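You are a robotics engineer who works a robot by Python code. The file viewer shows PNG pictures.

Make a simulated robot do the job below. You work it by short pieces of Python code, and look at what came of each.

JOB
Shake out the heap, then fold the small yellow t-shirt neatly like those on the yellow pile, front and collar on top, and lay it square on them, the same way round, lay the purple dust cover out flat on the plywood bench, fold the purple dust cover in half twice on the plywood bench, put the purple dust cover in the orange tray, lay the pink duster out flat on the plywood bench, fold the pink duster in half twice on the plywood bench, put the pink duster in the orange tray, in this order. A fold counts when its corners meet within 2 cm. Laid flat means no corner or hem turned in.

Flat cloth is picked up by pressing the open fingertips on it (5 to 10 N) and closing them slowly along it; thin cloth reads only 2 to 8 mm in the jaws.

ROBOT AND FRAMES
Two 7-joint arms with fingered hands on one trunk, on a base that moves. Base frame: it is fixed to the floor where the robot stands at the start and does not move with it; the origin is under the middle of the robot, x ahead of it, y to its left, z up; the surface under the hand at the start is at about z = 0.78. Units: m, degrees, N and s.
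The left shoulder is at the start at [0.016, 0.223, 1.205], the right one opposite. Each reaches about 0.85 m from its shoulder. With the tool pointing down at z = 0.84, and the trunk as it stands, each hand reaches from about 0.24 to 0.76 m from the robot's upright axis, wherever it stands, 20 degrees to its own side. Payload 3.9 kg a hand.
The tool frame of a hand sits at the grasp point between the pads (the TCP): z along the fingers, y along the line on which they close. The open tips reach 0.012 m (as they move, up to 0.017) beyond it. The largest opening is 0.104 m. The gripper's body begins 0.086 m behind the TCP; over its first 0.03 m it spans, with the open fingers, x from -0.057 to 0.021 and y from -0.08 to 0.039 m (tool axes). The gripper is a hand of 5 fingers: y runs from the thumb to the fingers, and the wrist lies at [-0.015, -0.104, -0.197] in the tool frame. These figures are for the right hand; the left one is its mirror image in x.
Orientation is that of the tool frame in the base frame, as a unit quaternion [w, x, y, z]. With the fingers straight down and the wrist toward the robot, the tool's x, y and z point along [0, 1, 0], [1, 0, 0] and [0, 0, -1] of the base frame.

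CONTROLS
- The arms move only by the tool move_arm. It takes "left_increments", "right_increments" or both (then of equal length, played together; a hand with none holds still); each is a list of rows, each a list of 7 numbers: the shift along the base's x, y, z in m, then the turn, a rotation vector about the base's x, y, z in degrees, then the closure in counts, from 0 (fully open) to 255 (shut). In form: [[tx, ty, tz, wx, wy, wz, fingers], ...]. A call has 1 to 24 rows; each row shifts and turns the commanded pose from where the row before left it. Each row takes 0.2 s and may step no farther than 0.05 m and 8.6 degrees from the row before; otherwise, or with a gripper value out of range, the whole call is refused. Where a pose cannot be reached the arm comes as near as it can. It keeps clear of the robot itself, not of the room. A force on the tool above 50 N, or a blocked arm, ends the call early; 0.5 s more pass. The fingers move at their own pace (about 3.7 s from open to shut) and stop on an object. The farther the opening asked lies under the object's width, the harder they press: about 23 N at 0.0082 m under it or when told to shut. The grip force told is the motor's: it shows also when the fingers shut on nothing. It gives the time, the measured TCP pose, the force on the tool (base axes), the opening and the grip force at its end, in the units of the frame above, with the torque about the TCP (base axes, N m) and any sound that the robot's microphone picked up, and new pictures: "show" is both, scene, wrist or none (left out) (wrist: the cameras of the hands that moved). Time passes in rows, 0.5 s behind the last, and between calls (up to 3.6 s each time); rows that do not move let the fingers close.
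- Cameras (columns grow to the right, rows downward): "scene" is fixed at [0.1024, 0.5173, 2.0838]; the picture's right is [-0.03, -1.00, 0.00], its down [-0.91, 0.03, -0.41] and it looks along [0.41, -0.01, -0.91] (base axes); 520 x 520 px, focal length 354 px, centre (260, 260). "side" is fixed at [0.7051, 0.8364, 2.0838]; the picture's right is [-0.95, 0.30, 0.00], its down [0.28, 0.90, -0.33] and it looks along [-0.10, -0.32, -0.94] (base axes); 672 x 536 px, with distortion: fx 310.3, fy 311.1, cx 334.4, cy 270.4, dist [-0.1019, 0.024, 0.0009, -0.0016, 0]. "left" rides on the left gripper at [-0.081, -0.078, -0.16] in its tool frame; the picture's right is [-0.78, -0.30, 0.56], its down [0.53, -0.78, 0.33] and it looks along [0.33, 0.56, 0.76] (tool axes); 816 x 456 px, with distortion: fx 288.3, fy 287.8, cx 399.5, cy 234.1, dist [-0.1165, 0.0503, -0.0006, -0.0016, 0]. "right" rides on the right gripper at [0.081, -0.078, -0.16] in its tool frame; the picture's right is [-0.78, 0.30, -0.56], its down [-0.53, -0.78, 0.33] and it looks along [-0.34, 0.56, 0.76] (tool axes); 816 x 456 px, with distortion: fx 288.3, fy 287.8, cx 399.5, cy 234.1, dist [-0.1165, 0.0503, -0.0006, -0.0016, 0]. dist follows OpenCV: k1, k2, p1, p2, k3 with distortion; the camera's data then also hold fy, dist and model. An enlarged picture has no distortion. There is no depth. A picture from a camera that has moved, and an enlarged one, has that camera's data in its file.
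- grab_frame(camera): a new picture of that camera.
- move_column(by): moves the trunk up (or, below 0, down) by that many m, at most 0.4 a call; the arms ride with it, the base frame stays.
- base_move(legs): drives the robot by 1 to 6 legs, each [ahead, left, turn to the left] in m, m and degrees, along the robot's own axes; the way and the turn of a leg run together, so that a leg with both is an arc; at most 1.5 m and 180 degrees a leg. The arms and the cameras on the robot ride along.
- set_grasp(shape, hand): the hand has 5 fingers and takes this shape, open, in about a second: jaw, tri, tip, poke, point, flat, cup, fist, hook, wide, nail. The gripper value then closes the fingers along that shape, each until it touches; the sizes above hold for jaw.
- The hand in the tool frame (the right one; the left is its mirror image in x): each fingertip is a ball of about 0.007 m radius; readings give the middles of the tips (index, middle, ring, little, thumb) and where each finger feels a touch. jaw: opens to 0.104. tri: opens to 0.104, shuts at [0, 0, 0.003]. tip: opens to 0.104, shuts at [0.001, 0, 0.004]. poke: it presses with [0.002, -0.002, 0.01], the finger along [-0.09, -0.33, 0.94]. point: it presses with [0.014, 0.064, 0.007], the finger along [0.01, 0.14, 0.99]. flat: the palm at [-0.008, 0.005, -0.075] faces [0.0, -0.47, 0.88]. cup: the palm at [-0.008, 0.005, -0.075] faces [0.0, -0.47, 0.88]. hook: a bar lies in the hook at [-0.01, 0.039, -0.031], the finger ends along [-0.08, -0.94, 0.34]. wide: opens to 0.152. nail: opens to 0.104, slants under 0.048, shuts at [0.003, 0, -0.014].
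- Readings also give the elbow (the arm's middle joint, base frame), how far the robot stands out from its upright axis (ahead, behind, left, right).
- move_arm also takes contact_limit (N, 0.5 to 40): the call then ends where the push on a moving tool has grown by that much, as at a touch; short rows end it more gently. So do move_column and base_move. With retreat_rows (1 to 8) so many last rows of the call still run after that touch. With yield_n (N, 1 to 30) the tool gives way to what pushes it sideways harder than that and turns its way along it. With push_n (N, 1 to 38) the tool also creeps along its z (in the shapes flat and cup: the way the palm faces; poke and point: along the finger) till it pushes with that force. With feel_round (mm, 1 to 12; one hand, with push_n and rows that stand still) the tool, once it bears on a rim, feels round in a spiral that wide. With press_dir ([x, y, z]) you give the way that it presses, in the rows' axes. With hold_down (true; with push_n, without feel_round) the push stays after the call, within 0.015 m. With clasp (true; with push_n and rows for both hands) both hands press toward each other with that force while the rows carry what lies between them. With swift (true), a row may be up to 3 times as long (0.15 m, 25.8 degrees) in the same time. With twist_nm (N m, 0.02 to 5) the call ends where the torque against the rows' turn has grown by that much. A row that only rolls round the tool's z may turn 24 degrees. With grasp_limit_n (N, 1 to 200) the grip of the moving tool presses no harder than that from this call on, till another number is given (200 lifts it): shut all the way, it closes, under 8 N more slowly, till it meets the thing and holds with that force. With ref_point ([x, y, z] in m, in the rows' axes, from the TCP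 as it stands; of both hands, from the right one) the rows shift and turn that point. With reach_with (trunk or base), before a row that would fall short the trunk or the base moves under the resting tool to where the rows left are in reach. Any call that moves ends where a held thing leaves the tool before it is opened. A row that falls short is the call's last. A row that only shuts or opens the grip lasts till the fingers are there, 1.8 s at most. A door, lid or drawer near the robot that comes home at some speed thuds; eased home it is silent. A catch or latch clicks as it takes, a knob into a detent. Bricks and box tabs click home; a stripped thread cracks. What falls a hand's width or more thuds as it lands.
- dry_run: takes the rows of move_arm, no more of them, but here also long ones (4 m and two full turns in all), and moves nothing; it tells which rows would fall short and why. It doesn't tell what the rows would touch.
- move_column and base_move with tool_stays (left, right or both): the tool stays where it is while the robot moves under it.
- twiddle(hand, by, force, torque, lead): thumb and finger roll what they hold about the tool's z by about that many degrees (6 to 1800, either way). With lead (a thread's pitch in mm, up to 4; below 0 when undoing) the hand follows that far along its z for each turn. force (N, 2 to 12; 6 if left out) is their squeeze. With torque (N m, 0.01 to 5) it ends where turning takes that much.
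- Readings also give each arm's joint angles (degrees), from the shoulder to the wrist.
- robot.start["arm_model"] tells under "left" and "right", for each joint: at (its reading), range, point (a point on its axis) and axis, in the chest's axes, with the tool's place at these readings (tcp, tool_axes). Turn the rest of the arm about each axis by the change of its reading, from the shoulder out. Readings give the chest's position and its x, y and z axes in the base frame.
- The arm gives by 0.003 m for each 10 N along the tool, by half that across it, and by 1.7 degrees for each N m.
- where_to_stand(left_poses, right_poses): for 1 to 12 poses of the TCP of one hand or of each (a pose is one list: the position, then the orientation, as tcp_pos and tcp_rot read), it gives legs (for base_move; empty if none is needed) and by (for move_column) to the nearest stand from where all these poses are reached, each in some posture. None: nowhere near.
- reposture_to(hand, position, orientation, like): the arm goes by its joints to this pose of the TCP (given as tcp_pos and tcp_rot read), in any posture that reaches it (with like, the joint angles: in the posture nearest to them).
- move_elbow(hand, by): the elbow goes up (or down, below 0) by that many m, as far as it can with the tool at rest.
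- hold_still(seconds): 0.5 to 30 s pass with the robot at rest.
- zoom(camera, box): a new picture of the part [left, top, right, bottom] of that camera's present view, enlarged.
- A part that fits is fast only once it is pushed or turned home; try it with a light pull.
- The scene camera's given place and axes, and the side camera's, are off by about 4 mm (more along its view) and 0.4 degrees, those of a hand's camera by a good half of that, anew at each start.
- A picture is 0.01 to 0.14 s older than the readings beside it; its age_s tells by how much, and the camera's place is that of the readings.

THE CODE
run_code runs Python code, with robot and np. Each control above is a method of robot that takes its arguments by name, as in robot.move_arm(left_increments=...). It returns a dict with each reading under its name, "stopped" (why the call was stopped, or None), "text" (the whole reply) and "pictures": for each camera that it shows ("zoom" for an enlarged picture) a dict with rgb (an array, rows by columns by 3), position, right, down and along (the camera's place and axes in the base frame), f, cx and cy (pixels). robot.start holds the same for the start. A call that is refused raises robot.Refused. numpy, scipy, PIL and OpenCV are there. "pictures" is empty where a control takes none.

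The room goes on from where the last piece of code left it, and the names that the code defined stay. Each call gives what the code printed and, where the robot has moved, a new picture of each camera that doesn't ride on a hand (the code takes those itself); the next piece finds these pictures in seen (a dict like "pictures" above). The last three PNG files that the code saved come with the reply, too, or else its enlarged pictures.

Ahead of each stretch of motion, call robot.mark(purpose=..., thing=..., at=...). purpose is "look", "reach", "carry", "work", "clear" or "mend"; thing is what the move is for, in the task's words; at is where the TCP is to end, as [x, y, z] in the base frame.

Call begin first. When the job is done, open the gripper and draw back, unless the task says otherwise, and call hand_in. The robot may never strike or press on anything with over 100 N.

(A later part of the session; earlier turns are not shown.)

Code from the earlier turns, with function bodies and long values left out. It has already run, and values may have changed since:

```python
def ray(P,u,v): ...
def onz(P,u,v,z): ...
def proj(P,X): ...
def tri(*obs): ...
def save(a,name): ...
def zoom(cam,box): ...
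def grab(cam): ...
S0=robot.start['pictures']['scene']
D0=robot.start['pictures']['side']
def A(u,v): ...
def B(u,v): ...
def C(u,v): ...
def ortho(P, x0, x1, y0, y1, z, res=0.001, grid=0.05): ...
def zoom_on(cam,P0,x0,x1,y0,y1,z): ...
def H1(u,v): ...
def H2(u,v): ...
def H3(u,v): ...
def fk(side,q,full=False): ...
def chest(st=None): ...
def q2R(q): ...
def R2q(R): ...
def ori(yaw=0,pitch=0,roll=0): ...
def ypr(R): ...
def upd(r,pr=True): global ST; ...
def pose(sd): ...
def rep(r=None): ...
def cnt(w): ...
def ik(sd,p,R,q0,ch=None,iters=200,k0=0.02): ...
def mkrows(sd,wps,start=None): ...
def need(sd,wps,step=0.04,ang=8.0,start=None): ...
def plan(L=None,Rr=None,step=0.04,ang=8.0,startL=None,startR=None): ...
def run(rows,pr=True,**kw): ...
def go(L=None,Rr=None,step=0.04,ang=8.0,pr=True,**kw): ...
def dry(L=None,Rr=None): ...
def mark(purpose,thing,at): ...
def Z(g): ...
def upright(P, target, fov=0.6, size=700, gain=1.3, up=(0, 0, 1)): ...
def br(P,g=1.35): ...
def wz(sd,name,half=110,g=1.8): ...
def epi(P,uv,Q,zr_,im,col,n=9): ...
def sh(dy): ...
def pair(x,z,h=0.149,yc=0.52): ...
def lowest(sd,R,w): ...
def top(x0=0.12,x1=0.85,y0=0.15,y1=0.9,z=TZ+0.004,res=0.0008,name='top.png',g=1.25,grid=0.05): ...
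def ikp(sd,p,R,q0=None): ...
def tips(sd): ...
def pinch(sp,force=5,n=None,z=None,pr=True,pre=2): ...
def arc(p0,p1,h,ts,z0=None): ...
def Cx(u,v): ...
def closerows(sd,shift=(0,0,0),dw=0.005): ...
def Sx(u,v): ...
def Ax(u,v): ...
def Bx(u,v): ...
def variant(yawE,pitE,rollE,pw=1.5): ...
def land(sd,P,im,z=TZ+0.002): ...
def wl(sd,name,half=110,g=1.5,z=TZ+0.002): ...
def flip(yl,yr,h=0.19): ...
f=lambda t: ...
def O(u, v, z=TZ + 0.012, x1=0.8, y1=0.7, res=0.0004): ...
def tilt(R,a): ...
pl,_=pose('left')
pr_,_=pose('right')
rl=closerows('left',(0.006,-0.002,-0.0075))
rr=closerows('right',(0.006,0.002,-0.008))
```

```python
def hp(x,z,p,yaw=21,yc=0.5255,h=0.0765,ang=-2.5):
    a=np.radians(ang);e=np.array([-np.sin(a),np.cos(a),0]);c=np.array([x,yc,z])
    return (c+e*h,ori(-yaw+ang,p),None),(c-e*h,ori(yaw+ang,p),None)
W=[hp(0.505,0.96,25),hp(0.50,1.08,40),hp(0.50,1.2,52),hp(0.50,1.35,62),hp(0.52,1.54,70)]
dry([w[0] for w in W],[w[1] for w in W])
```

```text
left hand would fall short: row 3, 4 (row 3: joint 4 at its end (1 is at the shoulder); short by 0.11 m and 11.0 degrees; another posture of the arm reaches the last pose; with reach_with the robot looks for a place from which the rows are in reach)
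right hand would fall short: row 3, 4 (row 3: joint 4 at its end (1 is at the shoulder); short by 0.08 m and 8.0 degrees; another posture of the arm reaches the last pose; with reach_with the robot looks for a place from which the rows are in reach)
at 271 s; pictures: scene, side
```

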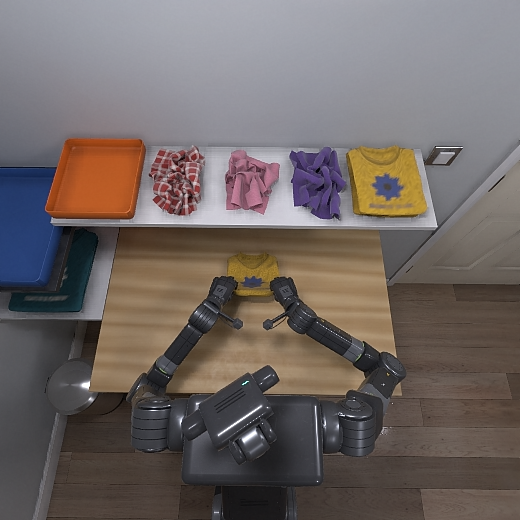

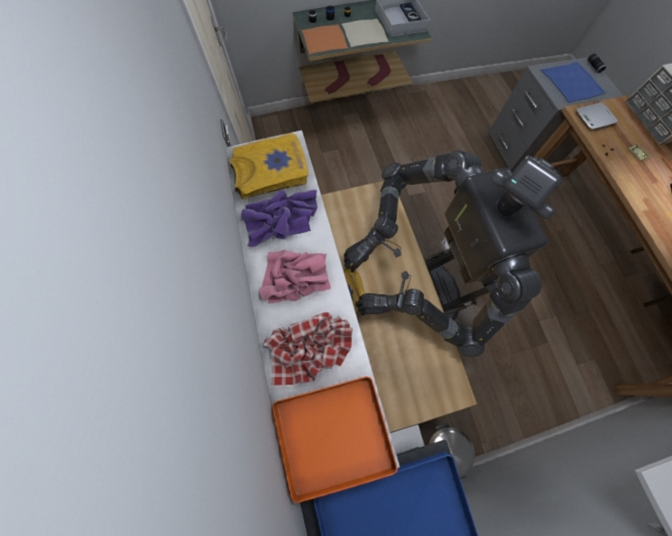

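```python
W=[hp(0.515,0.96,27),hp(0.52,1.07,42)]
dry([w[0] for w in W],[w[1] for w in W])
mark('carry','small yellow t-shirt',[0.52,0.60,1.07])
r=go([w[0] for w in W],[w[1] for w in W],step=0.025)
a=grab('left');save(br(a,1.5),'a.png');b=grab('right');save(br(b,1.5),'b.png')
c=zoom_on('side',D0,0.4,0.65,0.35,0.7,0.95);save(br(c,1.3),'c.png')
```

```text
every row is in reach
  | left joints allow a turn about the tool's z of: [310.0, -40.0]
  | right joints allow a turn about the tool's z of: [80.0, -310.0]
  L [0.5233 0.6018 1.0703] ypr [-23.  42.  -0.] F [-0.4, 0.0, -0.3] w 0.0 g 23.0 q [21, 22, -23, 140, 9, -69, 23] el [0.218, 0.863, 0.922]
  R [0.5173 0.4493 1.0706] ypr [19. 42. -0.] F [0.7, 0.0, -0.7] w 0.0 g 23.3 q [35, 34, -44, 139, 2, -70, 46] el [0.238, 0.128, 0.983]
  t 272.6 base [0.0709, 0.5306, -2.2] chest [0.0452, 0.5313, 1.2056]
at 273 s; pictures: scene, side, a.png, b.png, c.png
```

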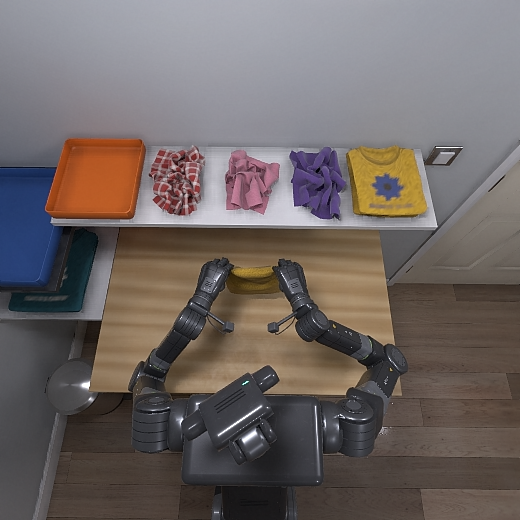

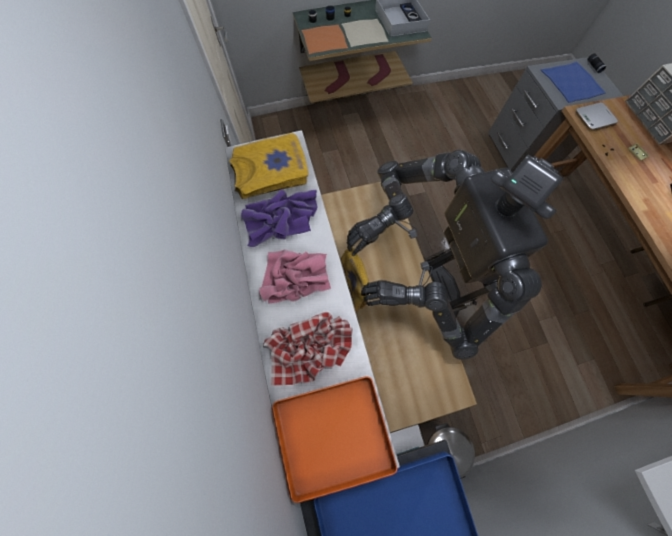

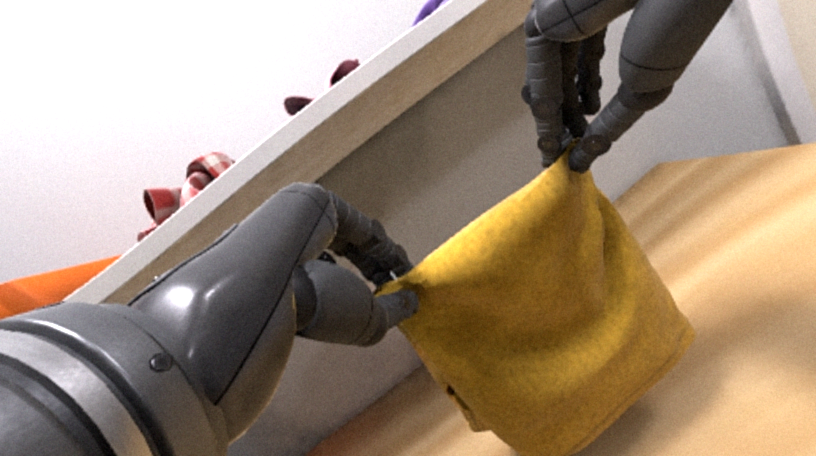

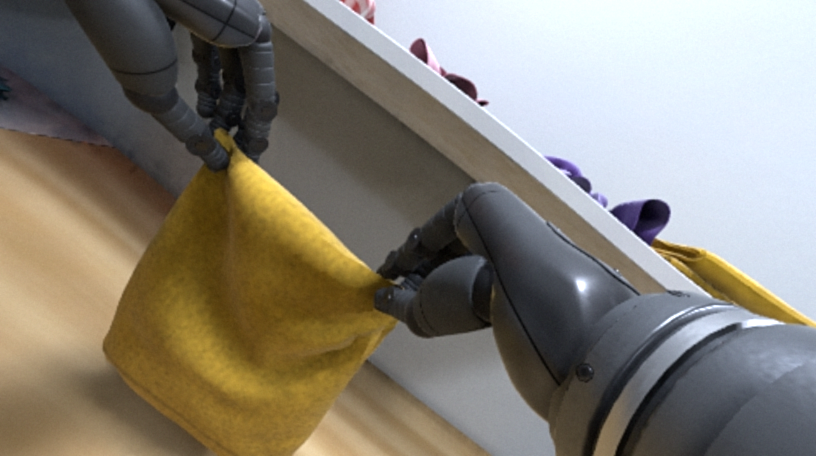

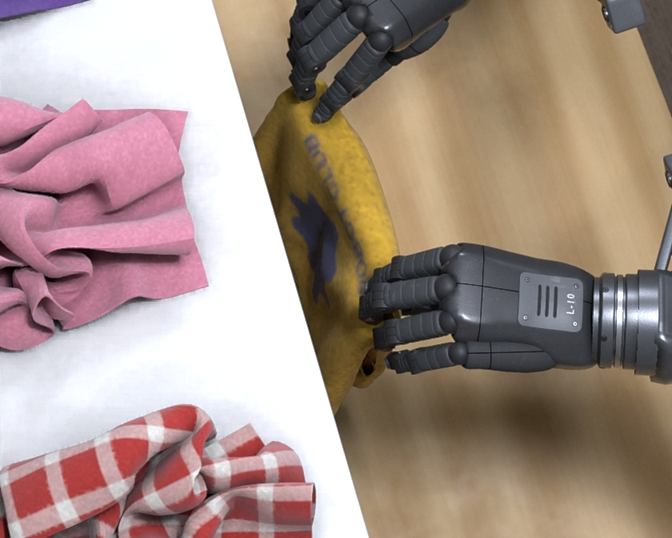

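```python
mark('carry','small yellow t-shirt',[0.39,0.22,1.07])
r=upd(robot.base_move(legs=[[-0.12,-0.385,0]]))
def hp(x,z,p,yaw=21,yc=0.139,h=0.0765,ang=0):
    a=np.radians(ang);e=np.array([-np.sin(a),np.cos(a),0]);c=np.array([x,yc,z])
    return (c+e*h,ori(-yaw+ang,p),None),(c-e*h,ori(yaw+ang,p),None)
W=[hp(0.46,1.18,50),hp(0.48,1.35,58),hp(0.50,1.52,65),hp(0.56,1.55,68)]
dry([w[0] for w in W],[w[1] for w in W])
P=top(0.5,0.9,-0.06,0.34,z=1.259,res=0.0005,name='c.png',grid=0.02)
```

```text
L [0.3874 0.2232 1.07  ] ypr [-23.  42.  -0.] F [-0.7, 0.0, -0.1] w 0.0 g 22.4 q [21, 22, -24, 140, 9, -69, 23] el [0.081, 0.484, 0.922]
  R [0.3815 0.0706 1.0702] ypr [19. 42. -0.] F [0.4, 0.0, -1.0] w 0.0 g 23.1 q [35, 34, -44, 139, 2, -70, 46] el [0.102, -0.251, 0.983]
  t 275.9 base [-0.0626, 0.1505, -2.0] chest [-0.0907, 0.1517, 1.2056]
every row is in reach
at 276 s; pictures: scene, side, c.png
```

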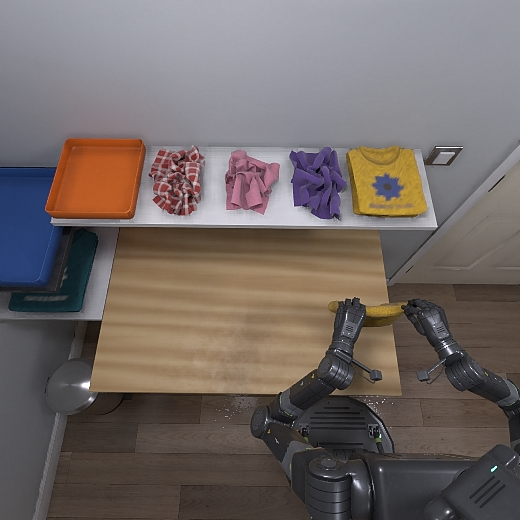

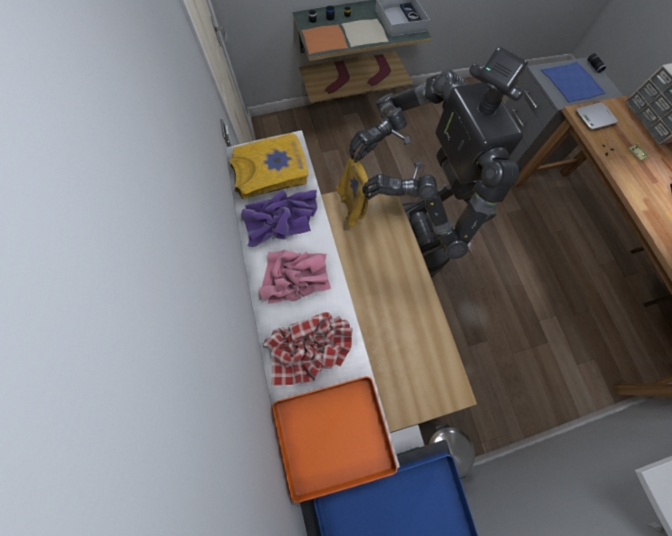

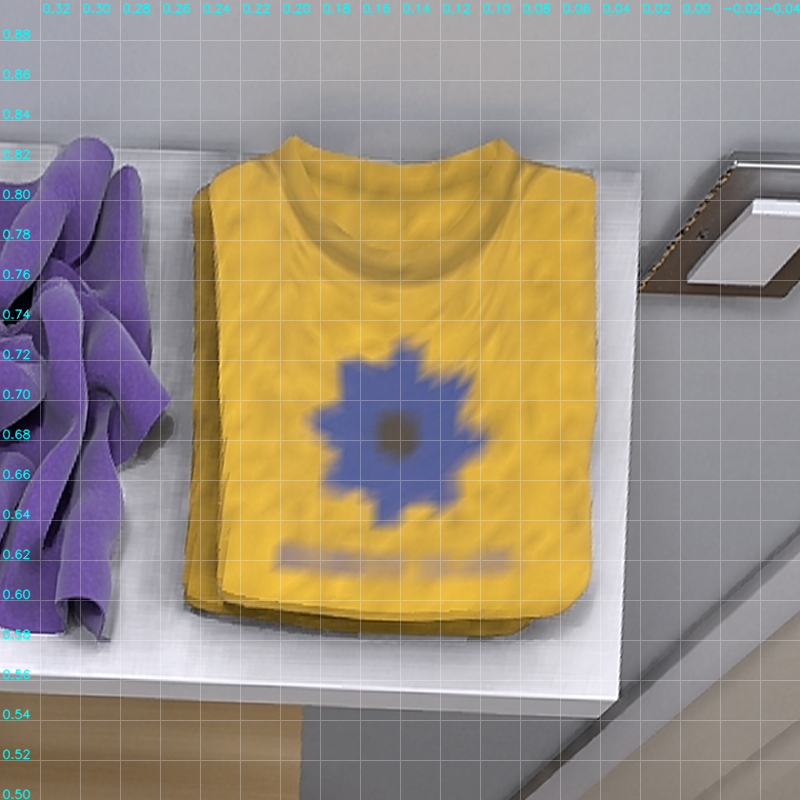

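```python
c=zoom('side',[310,120,410,240]);save(br(c,1.3),'a.png');C1=c
b=zoom('scene',[315,275,435,355]);save(br(b,1.3),'b.png');B1=b
print(c['rgb'].shape,b['rgb'].shape)
WL=grab('left');WR=grab('right')
save(np.vstack([br(WL,1.4),br(WR,1.4)]),'c.png')
```

```text
(538, 672, 3) (520, 520, 3)
at 280 s; pictures: a.png, b.png, c.png
```

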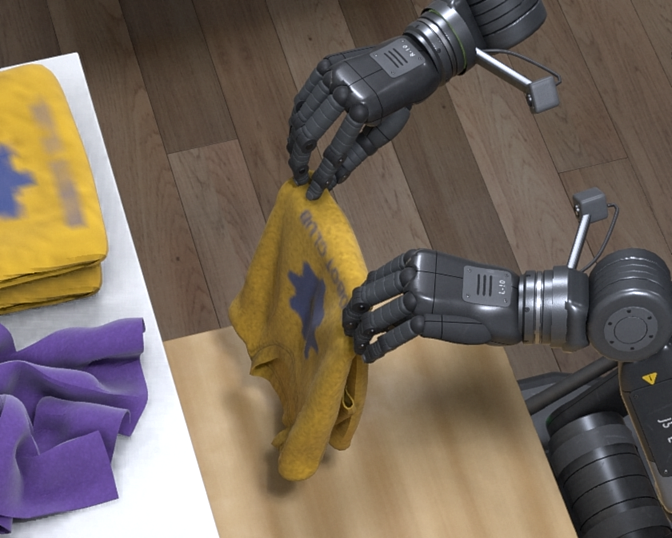

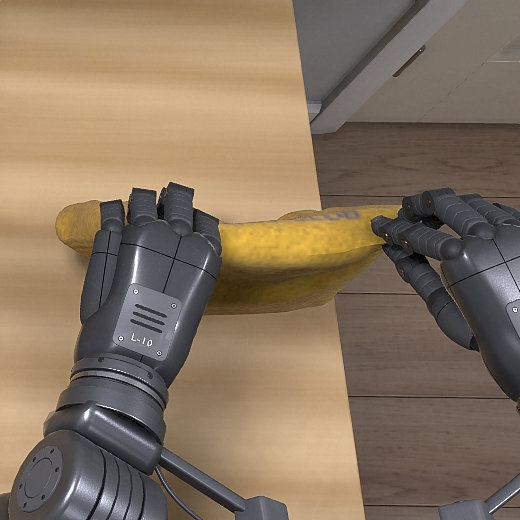

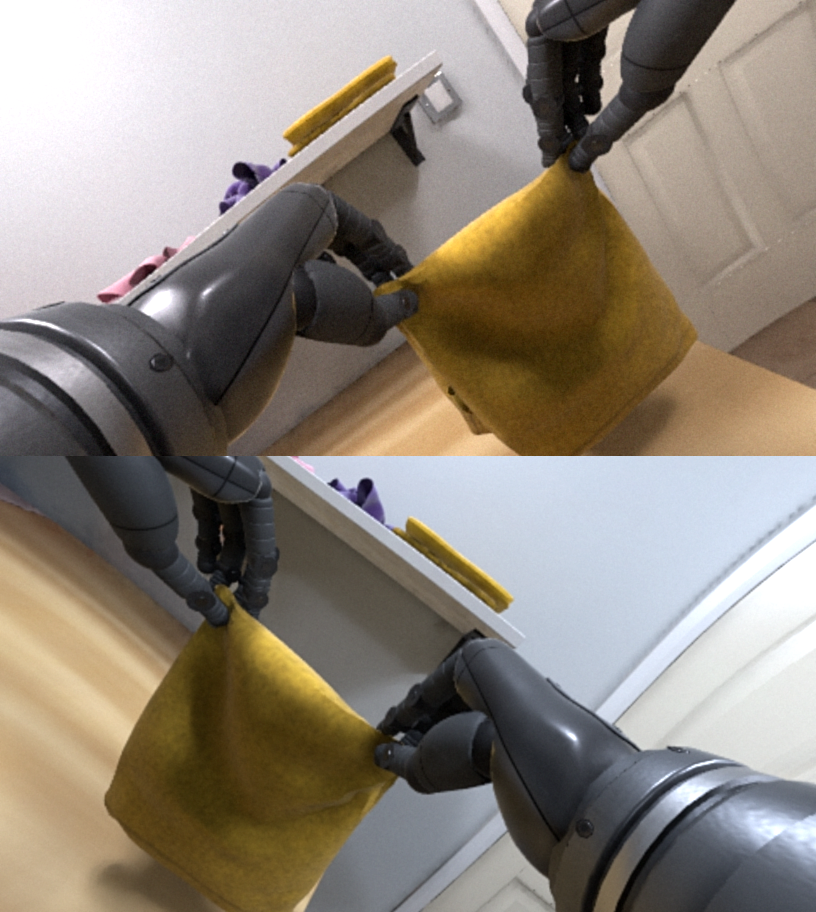

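```python
print(tri((C1,297,474),(B1,60,225)))
print('hem R corner',tri((WL,697,340),(B1,335,298)))
print('hem L corner',tri((WR,105,346),(C1,340,447)))
for nm,(u,v) in {'Rshoulder':(230,318),'collarR':(251,370),'collarL':(274,445),'Lsh':(297,474),'hemL':(340,447)}.items():
    print(nm,[np.round(onz(C1,u,v,z),3).tolist() for z in (0.83,0.85,0.87)])
c=zoom('side',[335,150,381,232]);save(br(c,1.6),'a.png')
z=zoom('left',[400,300,620,456]);save(br(z,2.0),'b.png')
z=zoom('right',[80,200,420,456]);save(br(z,2.0),'c.png')
```

```text
(array([0.4461, 0.2667, 0.8955]), [0.001, 0.001])
hem R corner (array([0.3952, 0.0398, 0.8351]), [0.0044, 0.0044])
hem L corner (array([0.3874, 0.2313, 0.8594]), [0.0012, 0.0012])
Rshoulder [[0.441, 0.032, 0.83], [0.446, 0.045, 0.85], [0.45, 0.057, 0.87]]
collarR [[0.44, 0.101, 0.83], [0.444, 0.113, 0.85], [0.448, 0.124, 0.87]]
collarL [[0.444, 0.195, 0.83], [0.449, 0.205, 0.85], [0.453, 0.215, 0.87]]
Lsh [[0.432, 0.234, 0.83], [0.437, 0.244, 0.85], [0.441, 0.253, 0.87]]
hemL [[0.379, 0.218, 0.83], [0.384, 0.228, 0.85], [0.389, 0.237, 0.87]]
at 281 s; pictures: a.png, b.png, c.png
```

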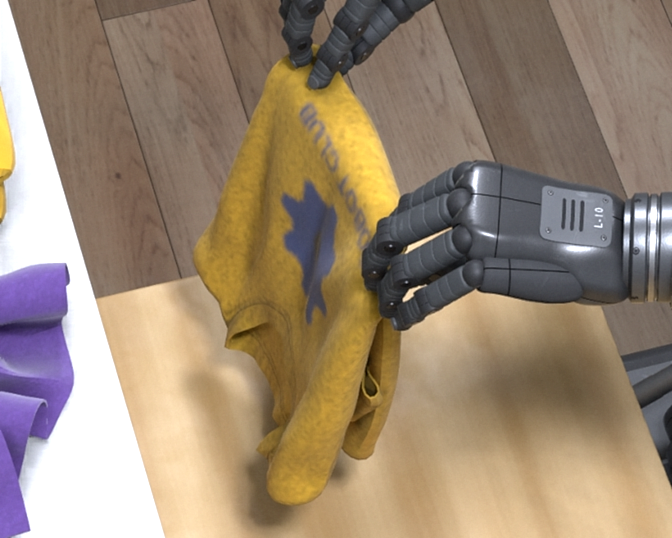

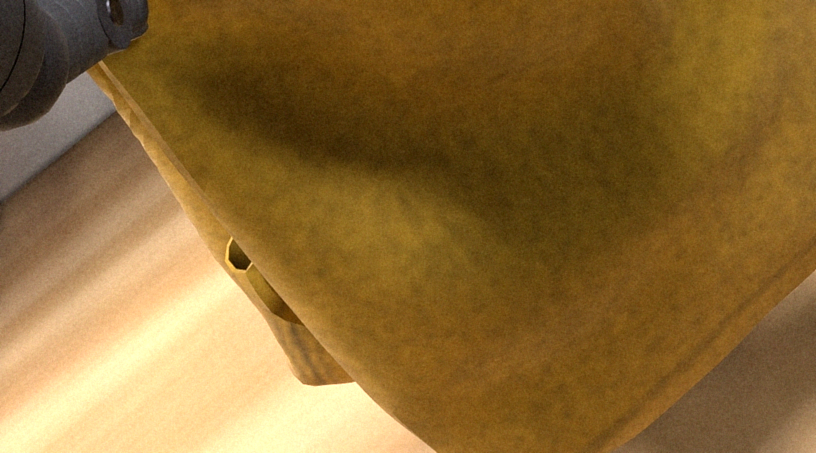

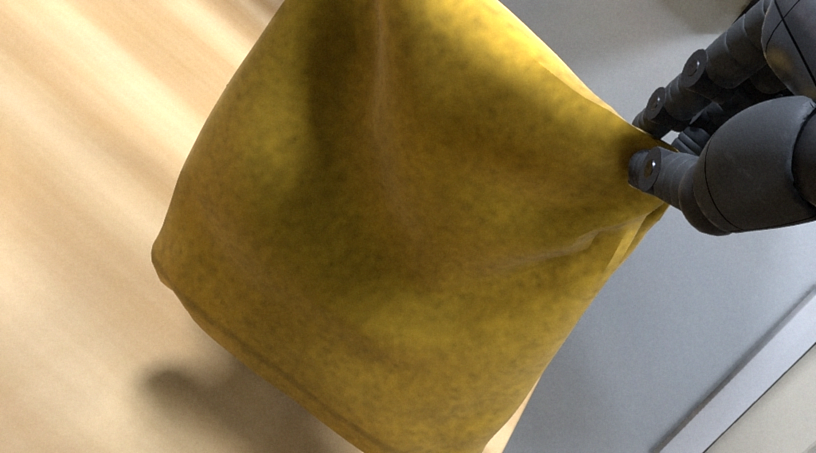

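```python
for dz in (0,0.07):
  for p0 in (50,60):
    W=[hp(0.46,1.18,48),hp(0.48,1.35,p0),hp(0.50,1.54-dz,p0)]+[hp(x-0.13,z-dz,p) for x,z,p in [(0.795,1.52,p0),(0.785,1.478,p0),(0.755,1.455,p0),(0.71,1.41,50),(0.66,1.355,48),(0.62,1.305,45),(0.603,1.28,45)]]
    print(dz,p0);dry([w[0] for w in W],[w[1] for w in W])
for p in (30,40,45,50,60): print(p,lowest('left',ori(-21,p),0.0),lowest('left',ori(-21,p),0.035))
```

```text
0 50
right hand would fall short: row 4 (row 4: the arm is stretched; short by 0.011 m and 0.0 degrees; another posture of the arm reaches the last pose; with reach_with the robot looks for a place from which the rows are in reach)
0 60
every row is in reach
0.07 50
every row is in reach
0.07 60
every row is in reach
30 (-0.013, 0.069) (-0.022, 0.069)
40 (-0.014, 0.034) (-0.025, 0.034)
45 (-0.015, 0.016) (-0.026, 0.016)
50 (-0.022, -0.003) (-0.028, -0.003)
60 (-0.035, -0.042) (-0.035, -0.042)
at 281 s; pictures: scene, side
```

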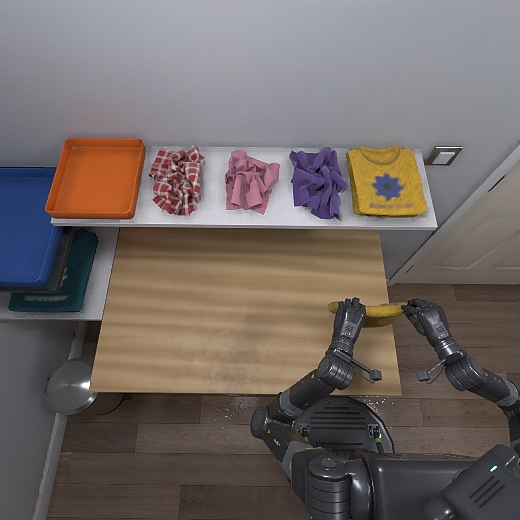

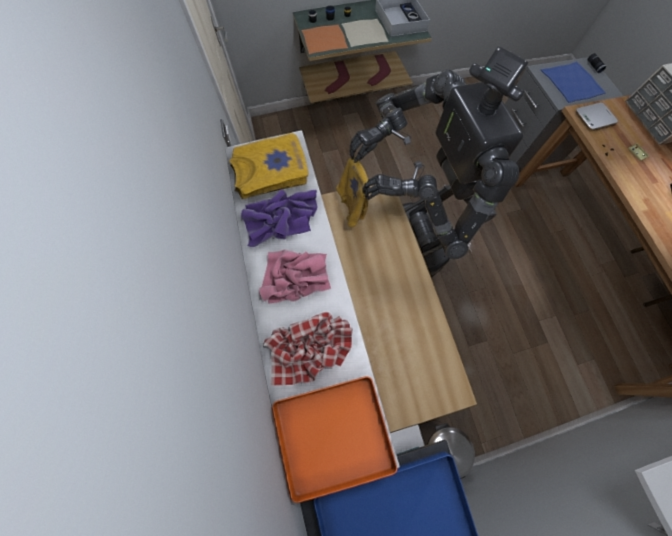

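```python
W=[hp(0.44,1.18,48),hp(0.465,1.35,56),hp(0.48,1.50,58),hp(0.51,1.535,58)]
dry([w[0] for w in W],[w[1] for w in W])
mark('carry','small yellow t-shirt',[0.64,0.215,1.535])
r=go([w[0] for w in W],[w[1] for w in W],step=0.035)
if not r['stopped']:
    r=upd(robot.base_move(legs=[[0.13,-0.003,0]]))
WL=grab('left');WR=grab('right')
save(np.vstack([br(WL,1.3),br(WR,1.3)]),'c.png')
c=zoom_on('side',D0,0.55,0.87,0.0,0.3,1.4);save(br(c,1.2),'a.png');C1=c
b=zoom_on('scene',S0,0.55,0.87,0.0,0.3,1.4);save(br(b,1.2),'b.png');B1=b
```

```text
every row is in reach
  | left joints allow a turn about the tool's z of: [90.0, -110.0]
  | right joints allow a turn about the tool's z of: [110.0, -80.0]
  L [0.5099 0.2154 1.535 ] ypr [-21.  58.  -0.] F [-0.5, -0.2, -0.2] w 0.0 g 22.6 q [100, 12, -25, 84, 30, -76, 21] el [0.275, 0.423, 1.273]
  R [0.5093 0.0629 1.5347] ypr [21. 58.  0.] F [0.5, 0.4, -1.0] w 0.0 g 23.2 q [102, 15, -31, 81, 39, -69, 24] el [0.247, -0.161, 1.284]
  t 285.4 base [-0.0626, 0.1505, -1.9] chest [-0.0883, 0.1523, 1.2047]
  L [0.6384 0.2082 1.5352] ypr [-21.  58.  -0.] F [-0.5, -0.4, -0.3] w 0.0 g 22.9 q [100, 12, -25, 84, 31, -76, 22] el [0.404, 0.416, 1.273]
  R [0.6386 0.0562 1.5352] ypr [21. 58.  0.] F [0.7, 0.2, -0.8] w 0.0 g 22.5 q [103, 15, -31, 81, 38, -69, 24] el [0.377, -0.168, 1.284]
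  t 287.4 base [0.0657, 0.1446, -2.1] chest [0.0413, 0.1442, 1.2047]
at 288 s; pictures: scene, side, c.png, a.png, b.png
```

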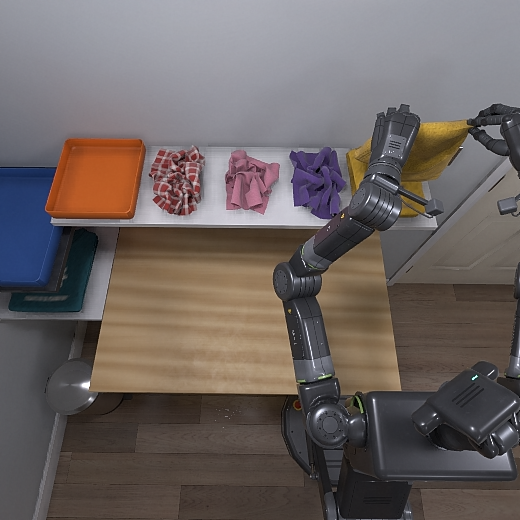

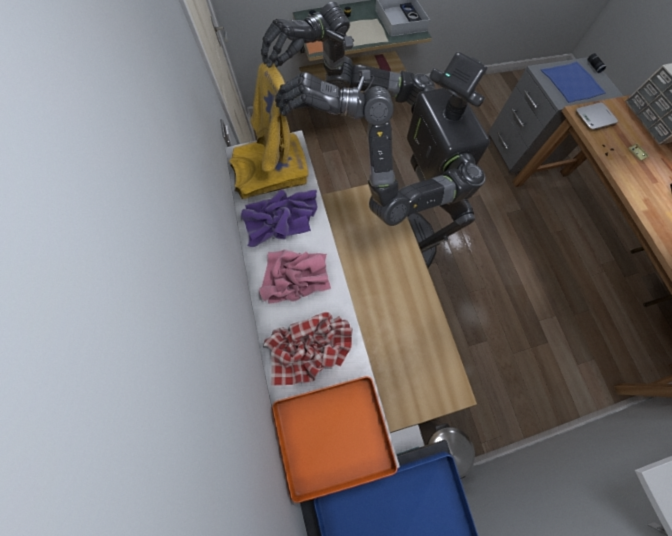

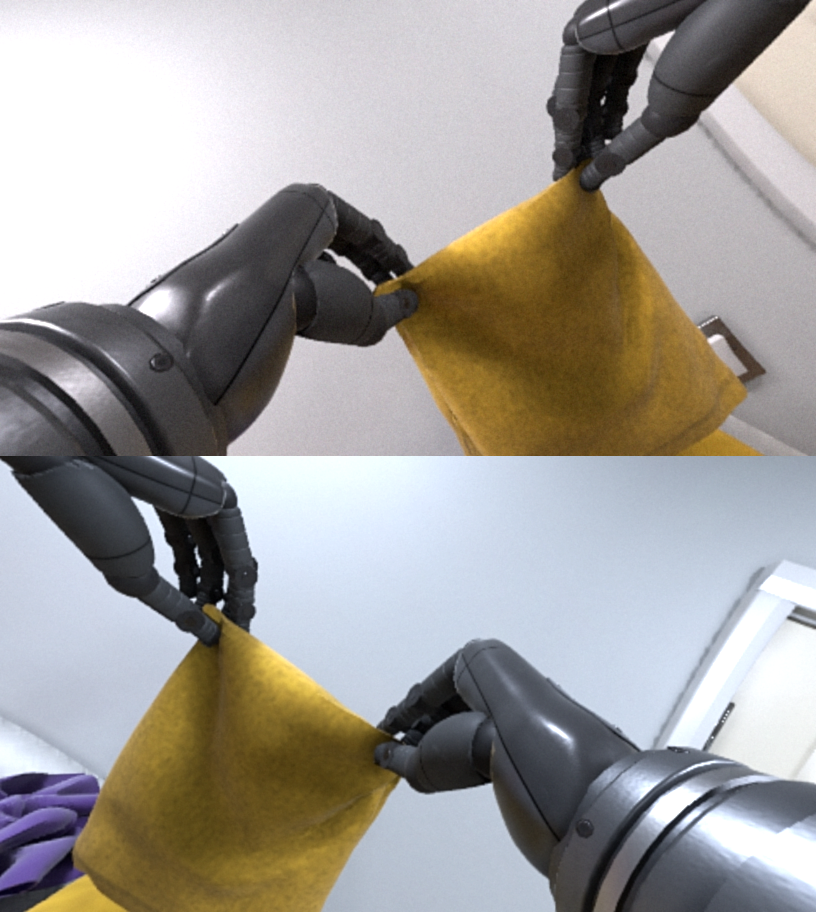

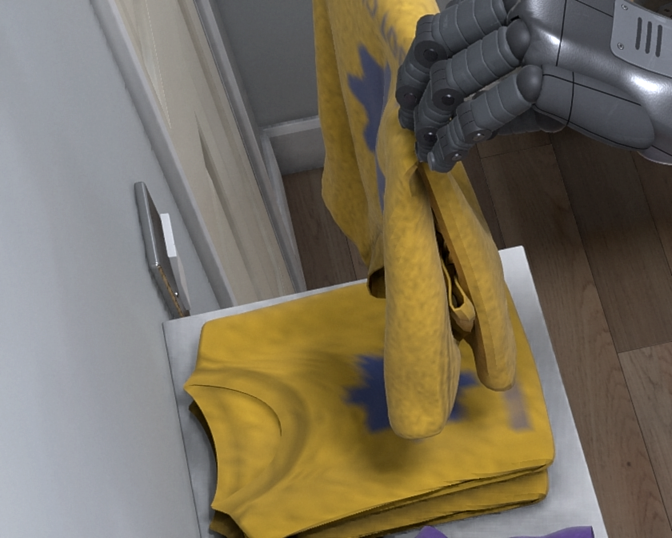

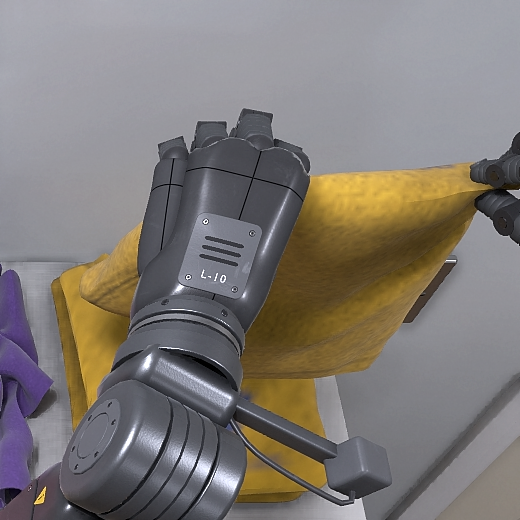

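```python
print('hemL',tri((C1,497,388),(WR,76,410)))
print('shL',tri((C1,415,435),(B1,84,295)))
print('hemR',tri((WL,747,392),(B1,368,370)))
for nm,(u,v) in {'Rshoulder':(322,195),'collarR':(373,293)}.items():
    print(nm,[np.round(onz(C1,u,v,z),3).tolist() for z in (1.31,1.33,1.35)])
print(tips('left'));print(tips('right'))
W=[hp(0.795,1.525,58,yc=0.136),hp(0.80,1.495,58,yc=0.136),hp(0.785,1.472,58),hp(0.755,1.452,56),hp(0.71,1.41,52),hp(0.66,1.355,48),hp(0.62,1.305,45),hp(0.603,1.285,42)]
dry([w[0] for w in W],[w[1] for w in W])
```

```text
hemL (array([0.6407, 0.2057, 1.3315]), [0.0146, 0.0146])
shL (array([0.6921, 0.2617, 1.3691]), [0.0049, 0.0049])
hemR (array([0.6272, 0.0629, 1.3639]), [0.0008, 0.0008])
Rshoulder [[0.703, 0.005, 1.31], [0.703, 0.026, 1.33], [0.703, 0.048, 1.35]]
collarR [[0.688, 0.099, 1.31], [0.689, 0.118, 1.33], [0.689, 0.137, 1.35]]
[[0.6446 0.1979 1.5413]
 [0.6524 0.2146 1.5401]
 [0.6487 0.2348 1.536 ]
 [0.645  0.2497 1.5442]
 [0.637  0.2084 1.5264]]
[[0.6432 0.0659 1.5376]
 [0.6492 0.0466 1.5366]
 [0.6488 0.0299 1.5346]
 [0.6455 0.0124 1.5437]
 [0.6364 0.0581 1.5255]]
every row is in reach
at 290 s; pictures: scene, side
```

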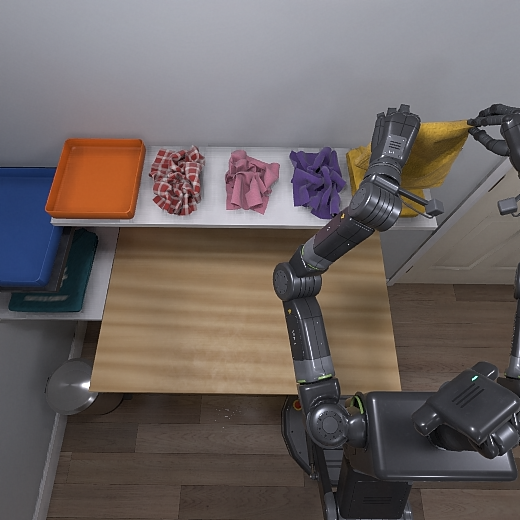

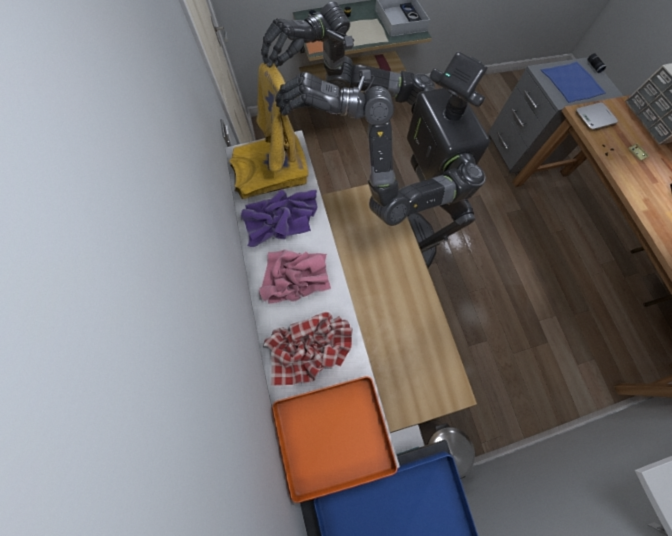

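```python
mark('carry','small yellow t-shirt',[0.80,0.213,1.49])
W=[hp(0.75,1.53,58,yc=0.136),hp(0.795,1.512,58,yc=0.137),hp(0.803,1.492,58,yc=0.137)]
r=go([w[0] for w in W],[w[1] for w in W],step=0.022)
WL=grab('left');WR=grab('right')
save(np.vstack([br(WL,1.3),br(WR,1.3)]),'c.png')
c=zoom_on('side',D0,0.62,0.87,0.0,0.3,1.35);save(br(c,1.2),'a.png');C1=c
b=zoom_on('scene',S0,0.6,0.87,0.0,0.3,1.35);save(br(b,1.2),'b.png');B1=b
```

```text
| left joints allow a turn about the tool's z of: [20.0, -60.0]
  | right joints allow a turn about the tool's z of: [60.0, -10.0]
  L [0.8033 0.2137 1.4921] ypr [-21.  58.  -0.] F [-0.9, -0.1, -0.5] w 0.0 g 23.2 q [103, 7, -29, 45, 38, -45, 4] el [0.404, 0.383, 1.289]
  R [0.8043 0.061  1.4917] ypr [21. 58. -0.] F [0.5, 0.4, -1.2] w 0.0 g 22.9 q [106, 3, -31, 37, 45, -40, -1] el [0.383, -0.098, 1.306]
  t 292.5 base [0.0656, 0.1446, -2.1] chest [0.0423, 0.1444, 1.2054]
at 293 s; pictures: scene, side, c.png, a.png, b.png
```

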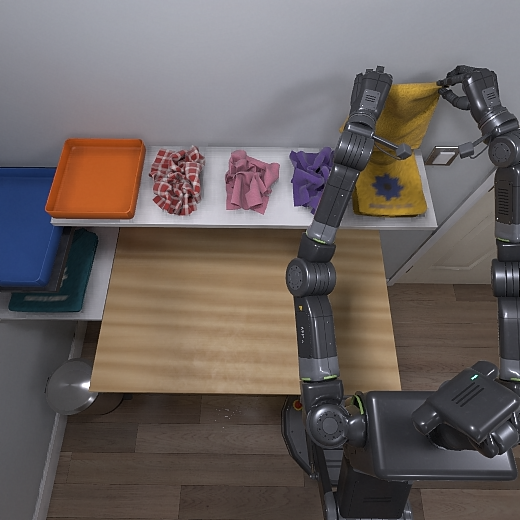

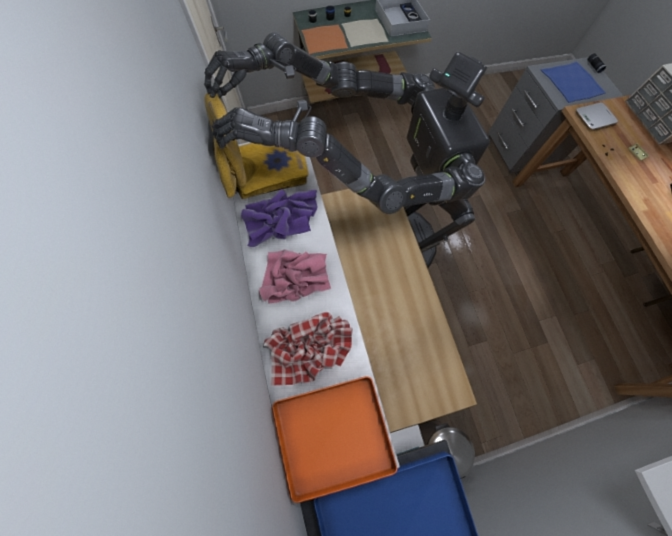

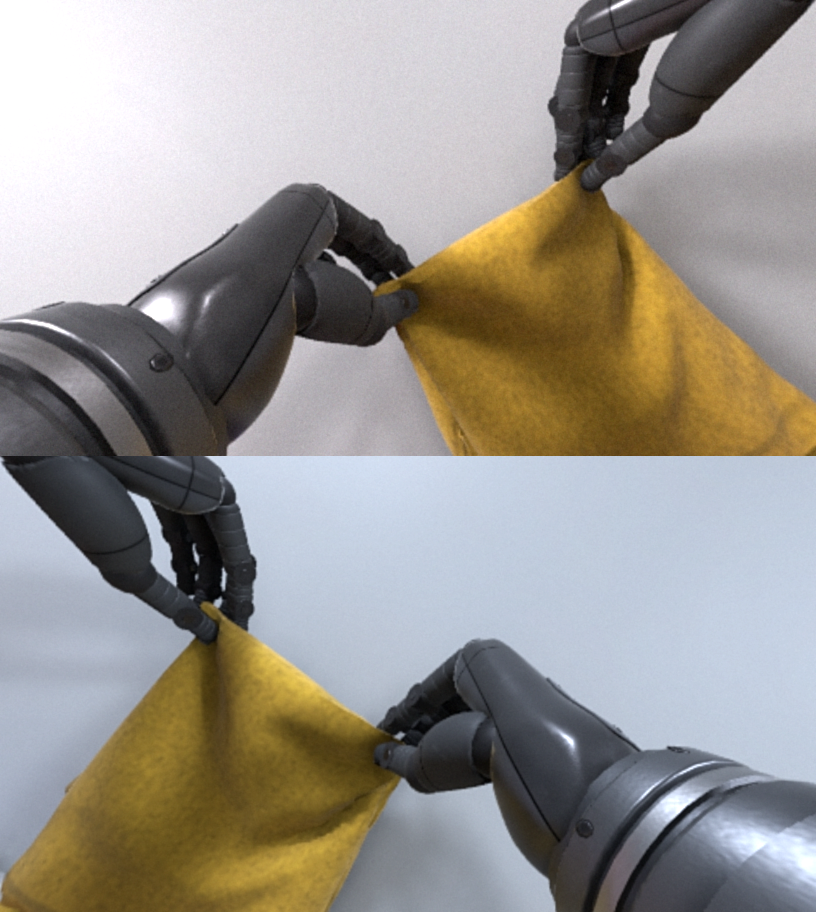

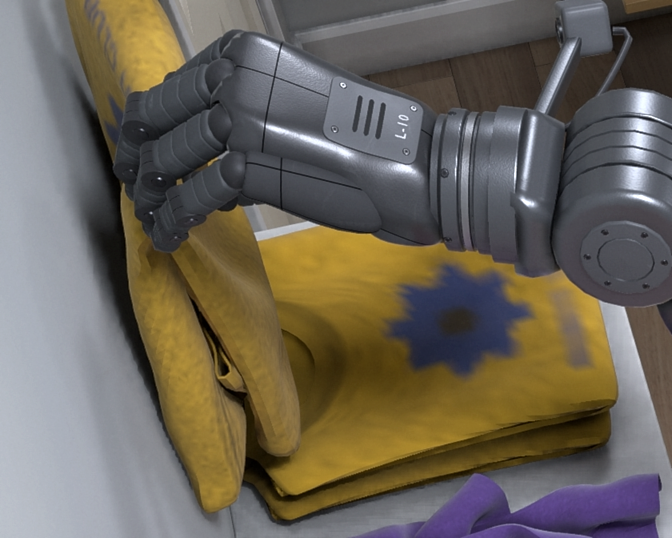

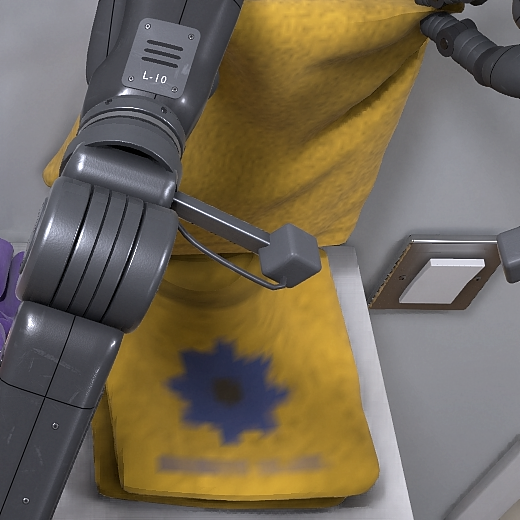

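```python
WL=grab('left');WR=grab('right')
c=zoom_on('side',D0,0.72,0.87,0.1,0.3,1.3);save(br(c,1.3),'a.png');C1=c
b=zoom_on('scene',S0,0.68,0.87,0.0,0.28,1.3);save(br(b,1.3),'b.png');B1=b
save(np.vstack([br(WL,1.3),br(WR,1.3)]),'c.png')
```

```text
at 293 s; pictures: a.png, b.png, c.png
```

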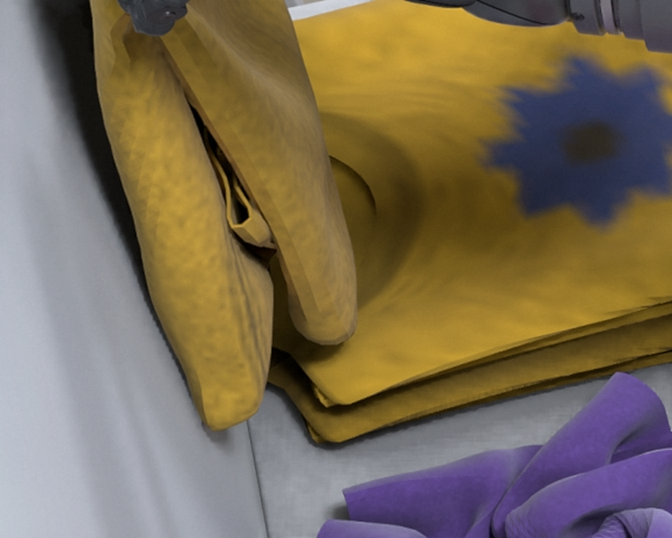

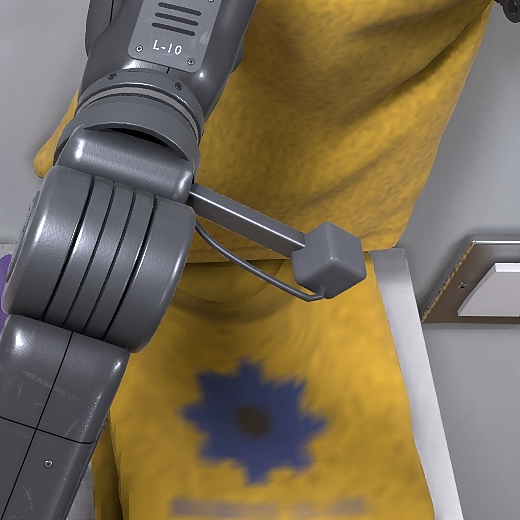

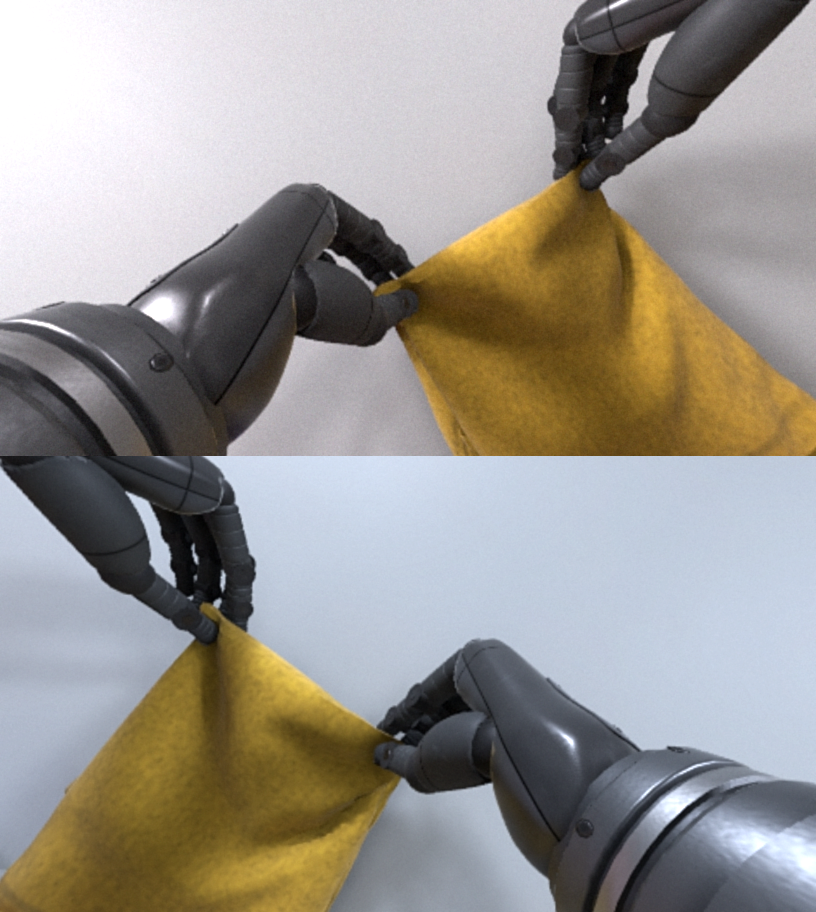

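```python
print('shL',tri((C1,225,426),(B1,38,172)))
for z in (1.26,1.27,1.28,1.29,1.30): print(z,'hemL',onz(C1,330,343,z),'hemR',onz(B1,397,246,z),'hemM',onz(B1,215,262,z))
```

```text
shL (array([0.8487, 0.2607, 1.2986]), [0.0007, 0.0007])
1.26 hemL [0.8077 0.2057 1.26  ] hemR [0.8148 0.0238 1.26  ] hemM [0.8055 0.144  1.26  ]
1.27 hemL [0.8064 0.2133 1.27  ] hemR [0.8062 0.0298 1.27  ] hemM [0.797  0.1485 1.27  ]
1.28 hemL [0.8052 0.221  1.28  ] hemR [0.7975 0.0358 1.28  ] hemM [0.7885 0.1531 1.28  ]
1.29 hemL [0.8039 0.2287 1.29  ] hemR [0.7889 0.0418 1.29  ] hemM [0.7799 0.1576 1.29  ]
1.3 hemL [0.8027 0.2363 1.3   ] hemR [0.7803 0.0478 1.3   ] hemM [0.7714 0.1621 1.3   ]
at 293 s; pictures: none, as the robot has not moved
```

```python
mark('carry','small yellow t-shirt',[0.61,0.213,1.29])
W=[hp(0.806,1.476,58,yc=0.137),hp(0.792,1.463,58,yc=0.137),hp(0.762,1.444,57,yc=0.137),hp(0.715,1.405,54,yc=0.137)]
r=go([w[0] for w in W],[w[1] for w in W],step=0.015)
def lookpile(z=1.3):
    global WL,WR,C1,B1
    WL=grab('left');WR=grab('right')
    C1=zoom_on('side',D0,0.58,0.87,0.0,0.3,z);save(br(C1,1.25),'a.png')
    B1=zoom_on('scene',S0,0.58,0.87,0.0,0.28,z);save(br(B1,1.25),'b.png')
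    save(np.vstack([br(WL,1.3),br(WR,1.3)]),'c.png')
lookpile()
```

```text
| left joints allow a turn about the tool's z of: [90.0, -130.0]
  | right joints allow a turn about the tool's z of: [120.0, -90.0]
  L [0.7156 0.2132 1.4037] ypr [-21.  54.   0.] F [-0.4, -0.3, 0.2] w 0.0 g 23.2 q [85, 17, -30, 86, 30, -63, 22] el [0.406, 0.44, 1.186]
  R [0.7148 0.0608 1.4045] ypr [21. 54.  0.] F [0.7, 0.2, -0.8] w 0.0 g 22.9 q [87, 16, -33, 83, 33, -59, 22] el [0.387, -0.169, 1.1971]
  t 296.3 base [0.0655, 0.1446, -2.1] chest [0.0418, 0.1444, 1.2047]
at 296 s; pictures: scene, side, a.png, b.png, c.png
```

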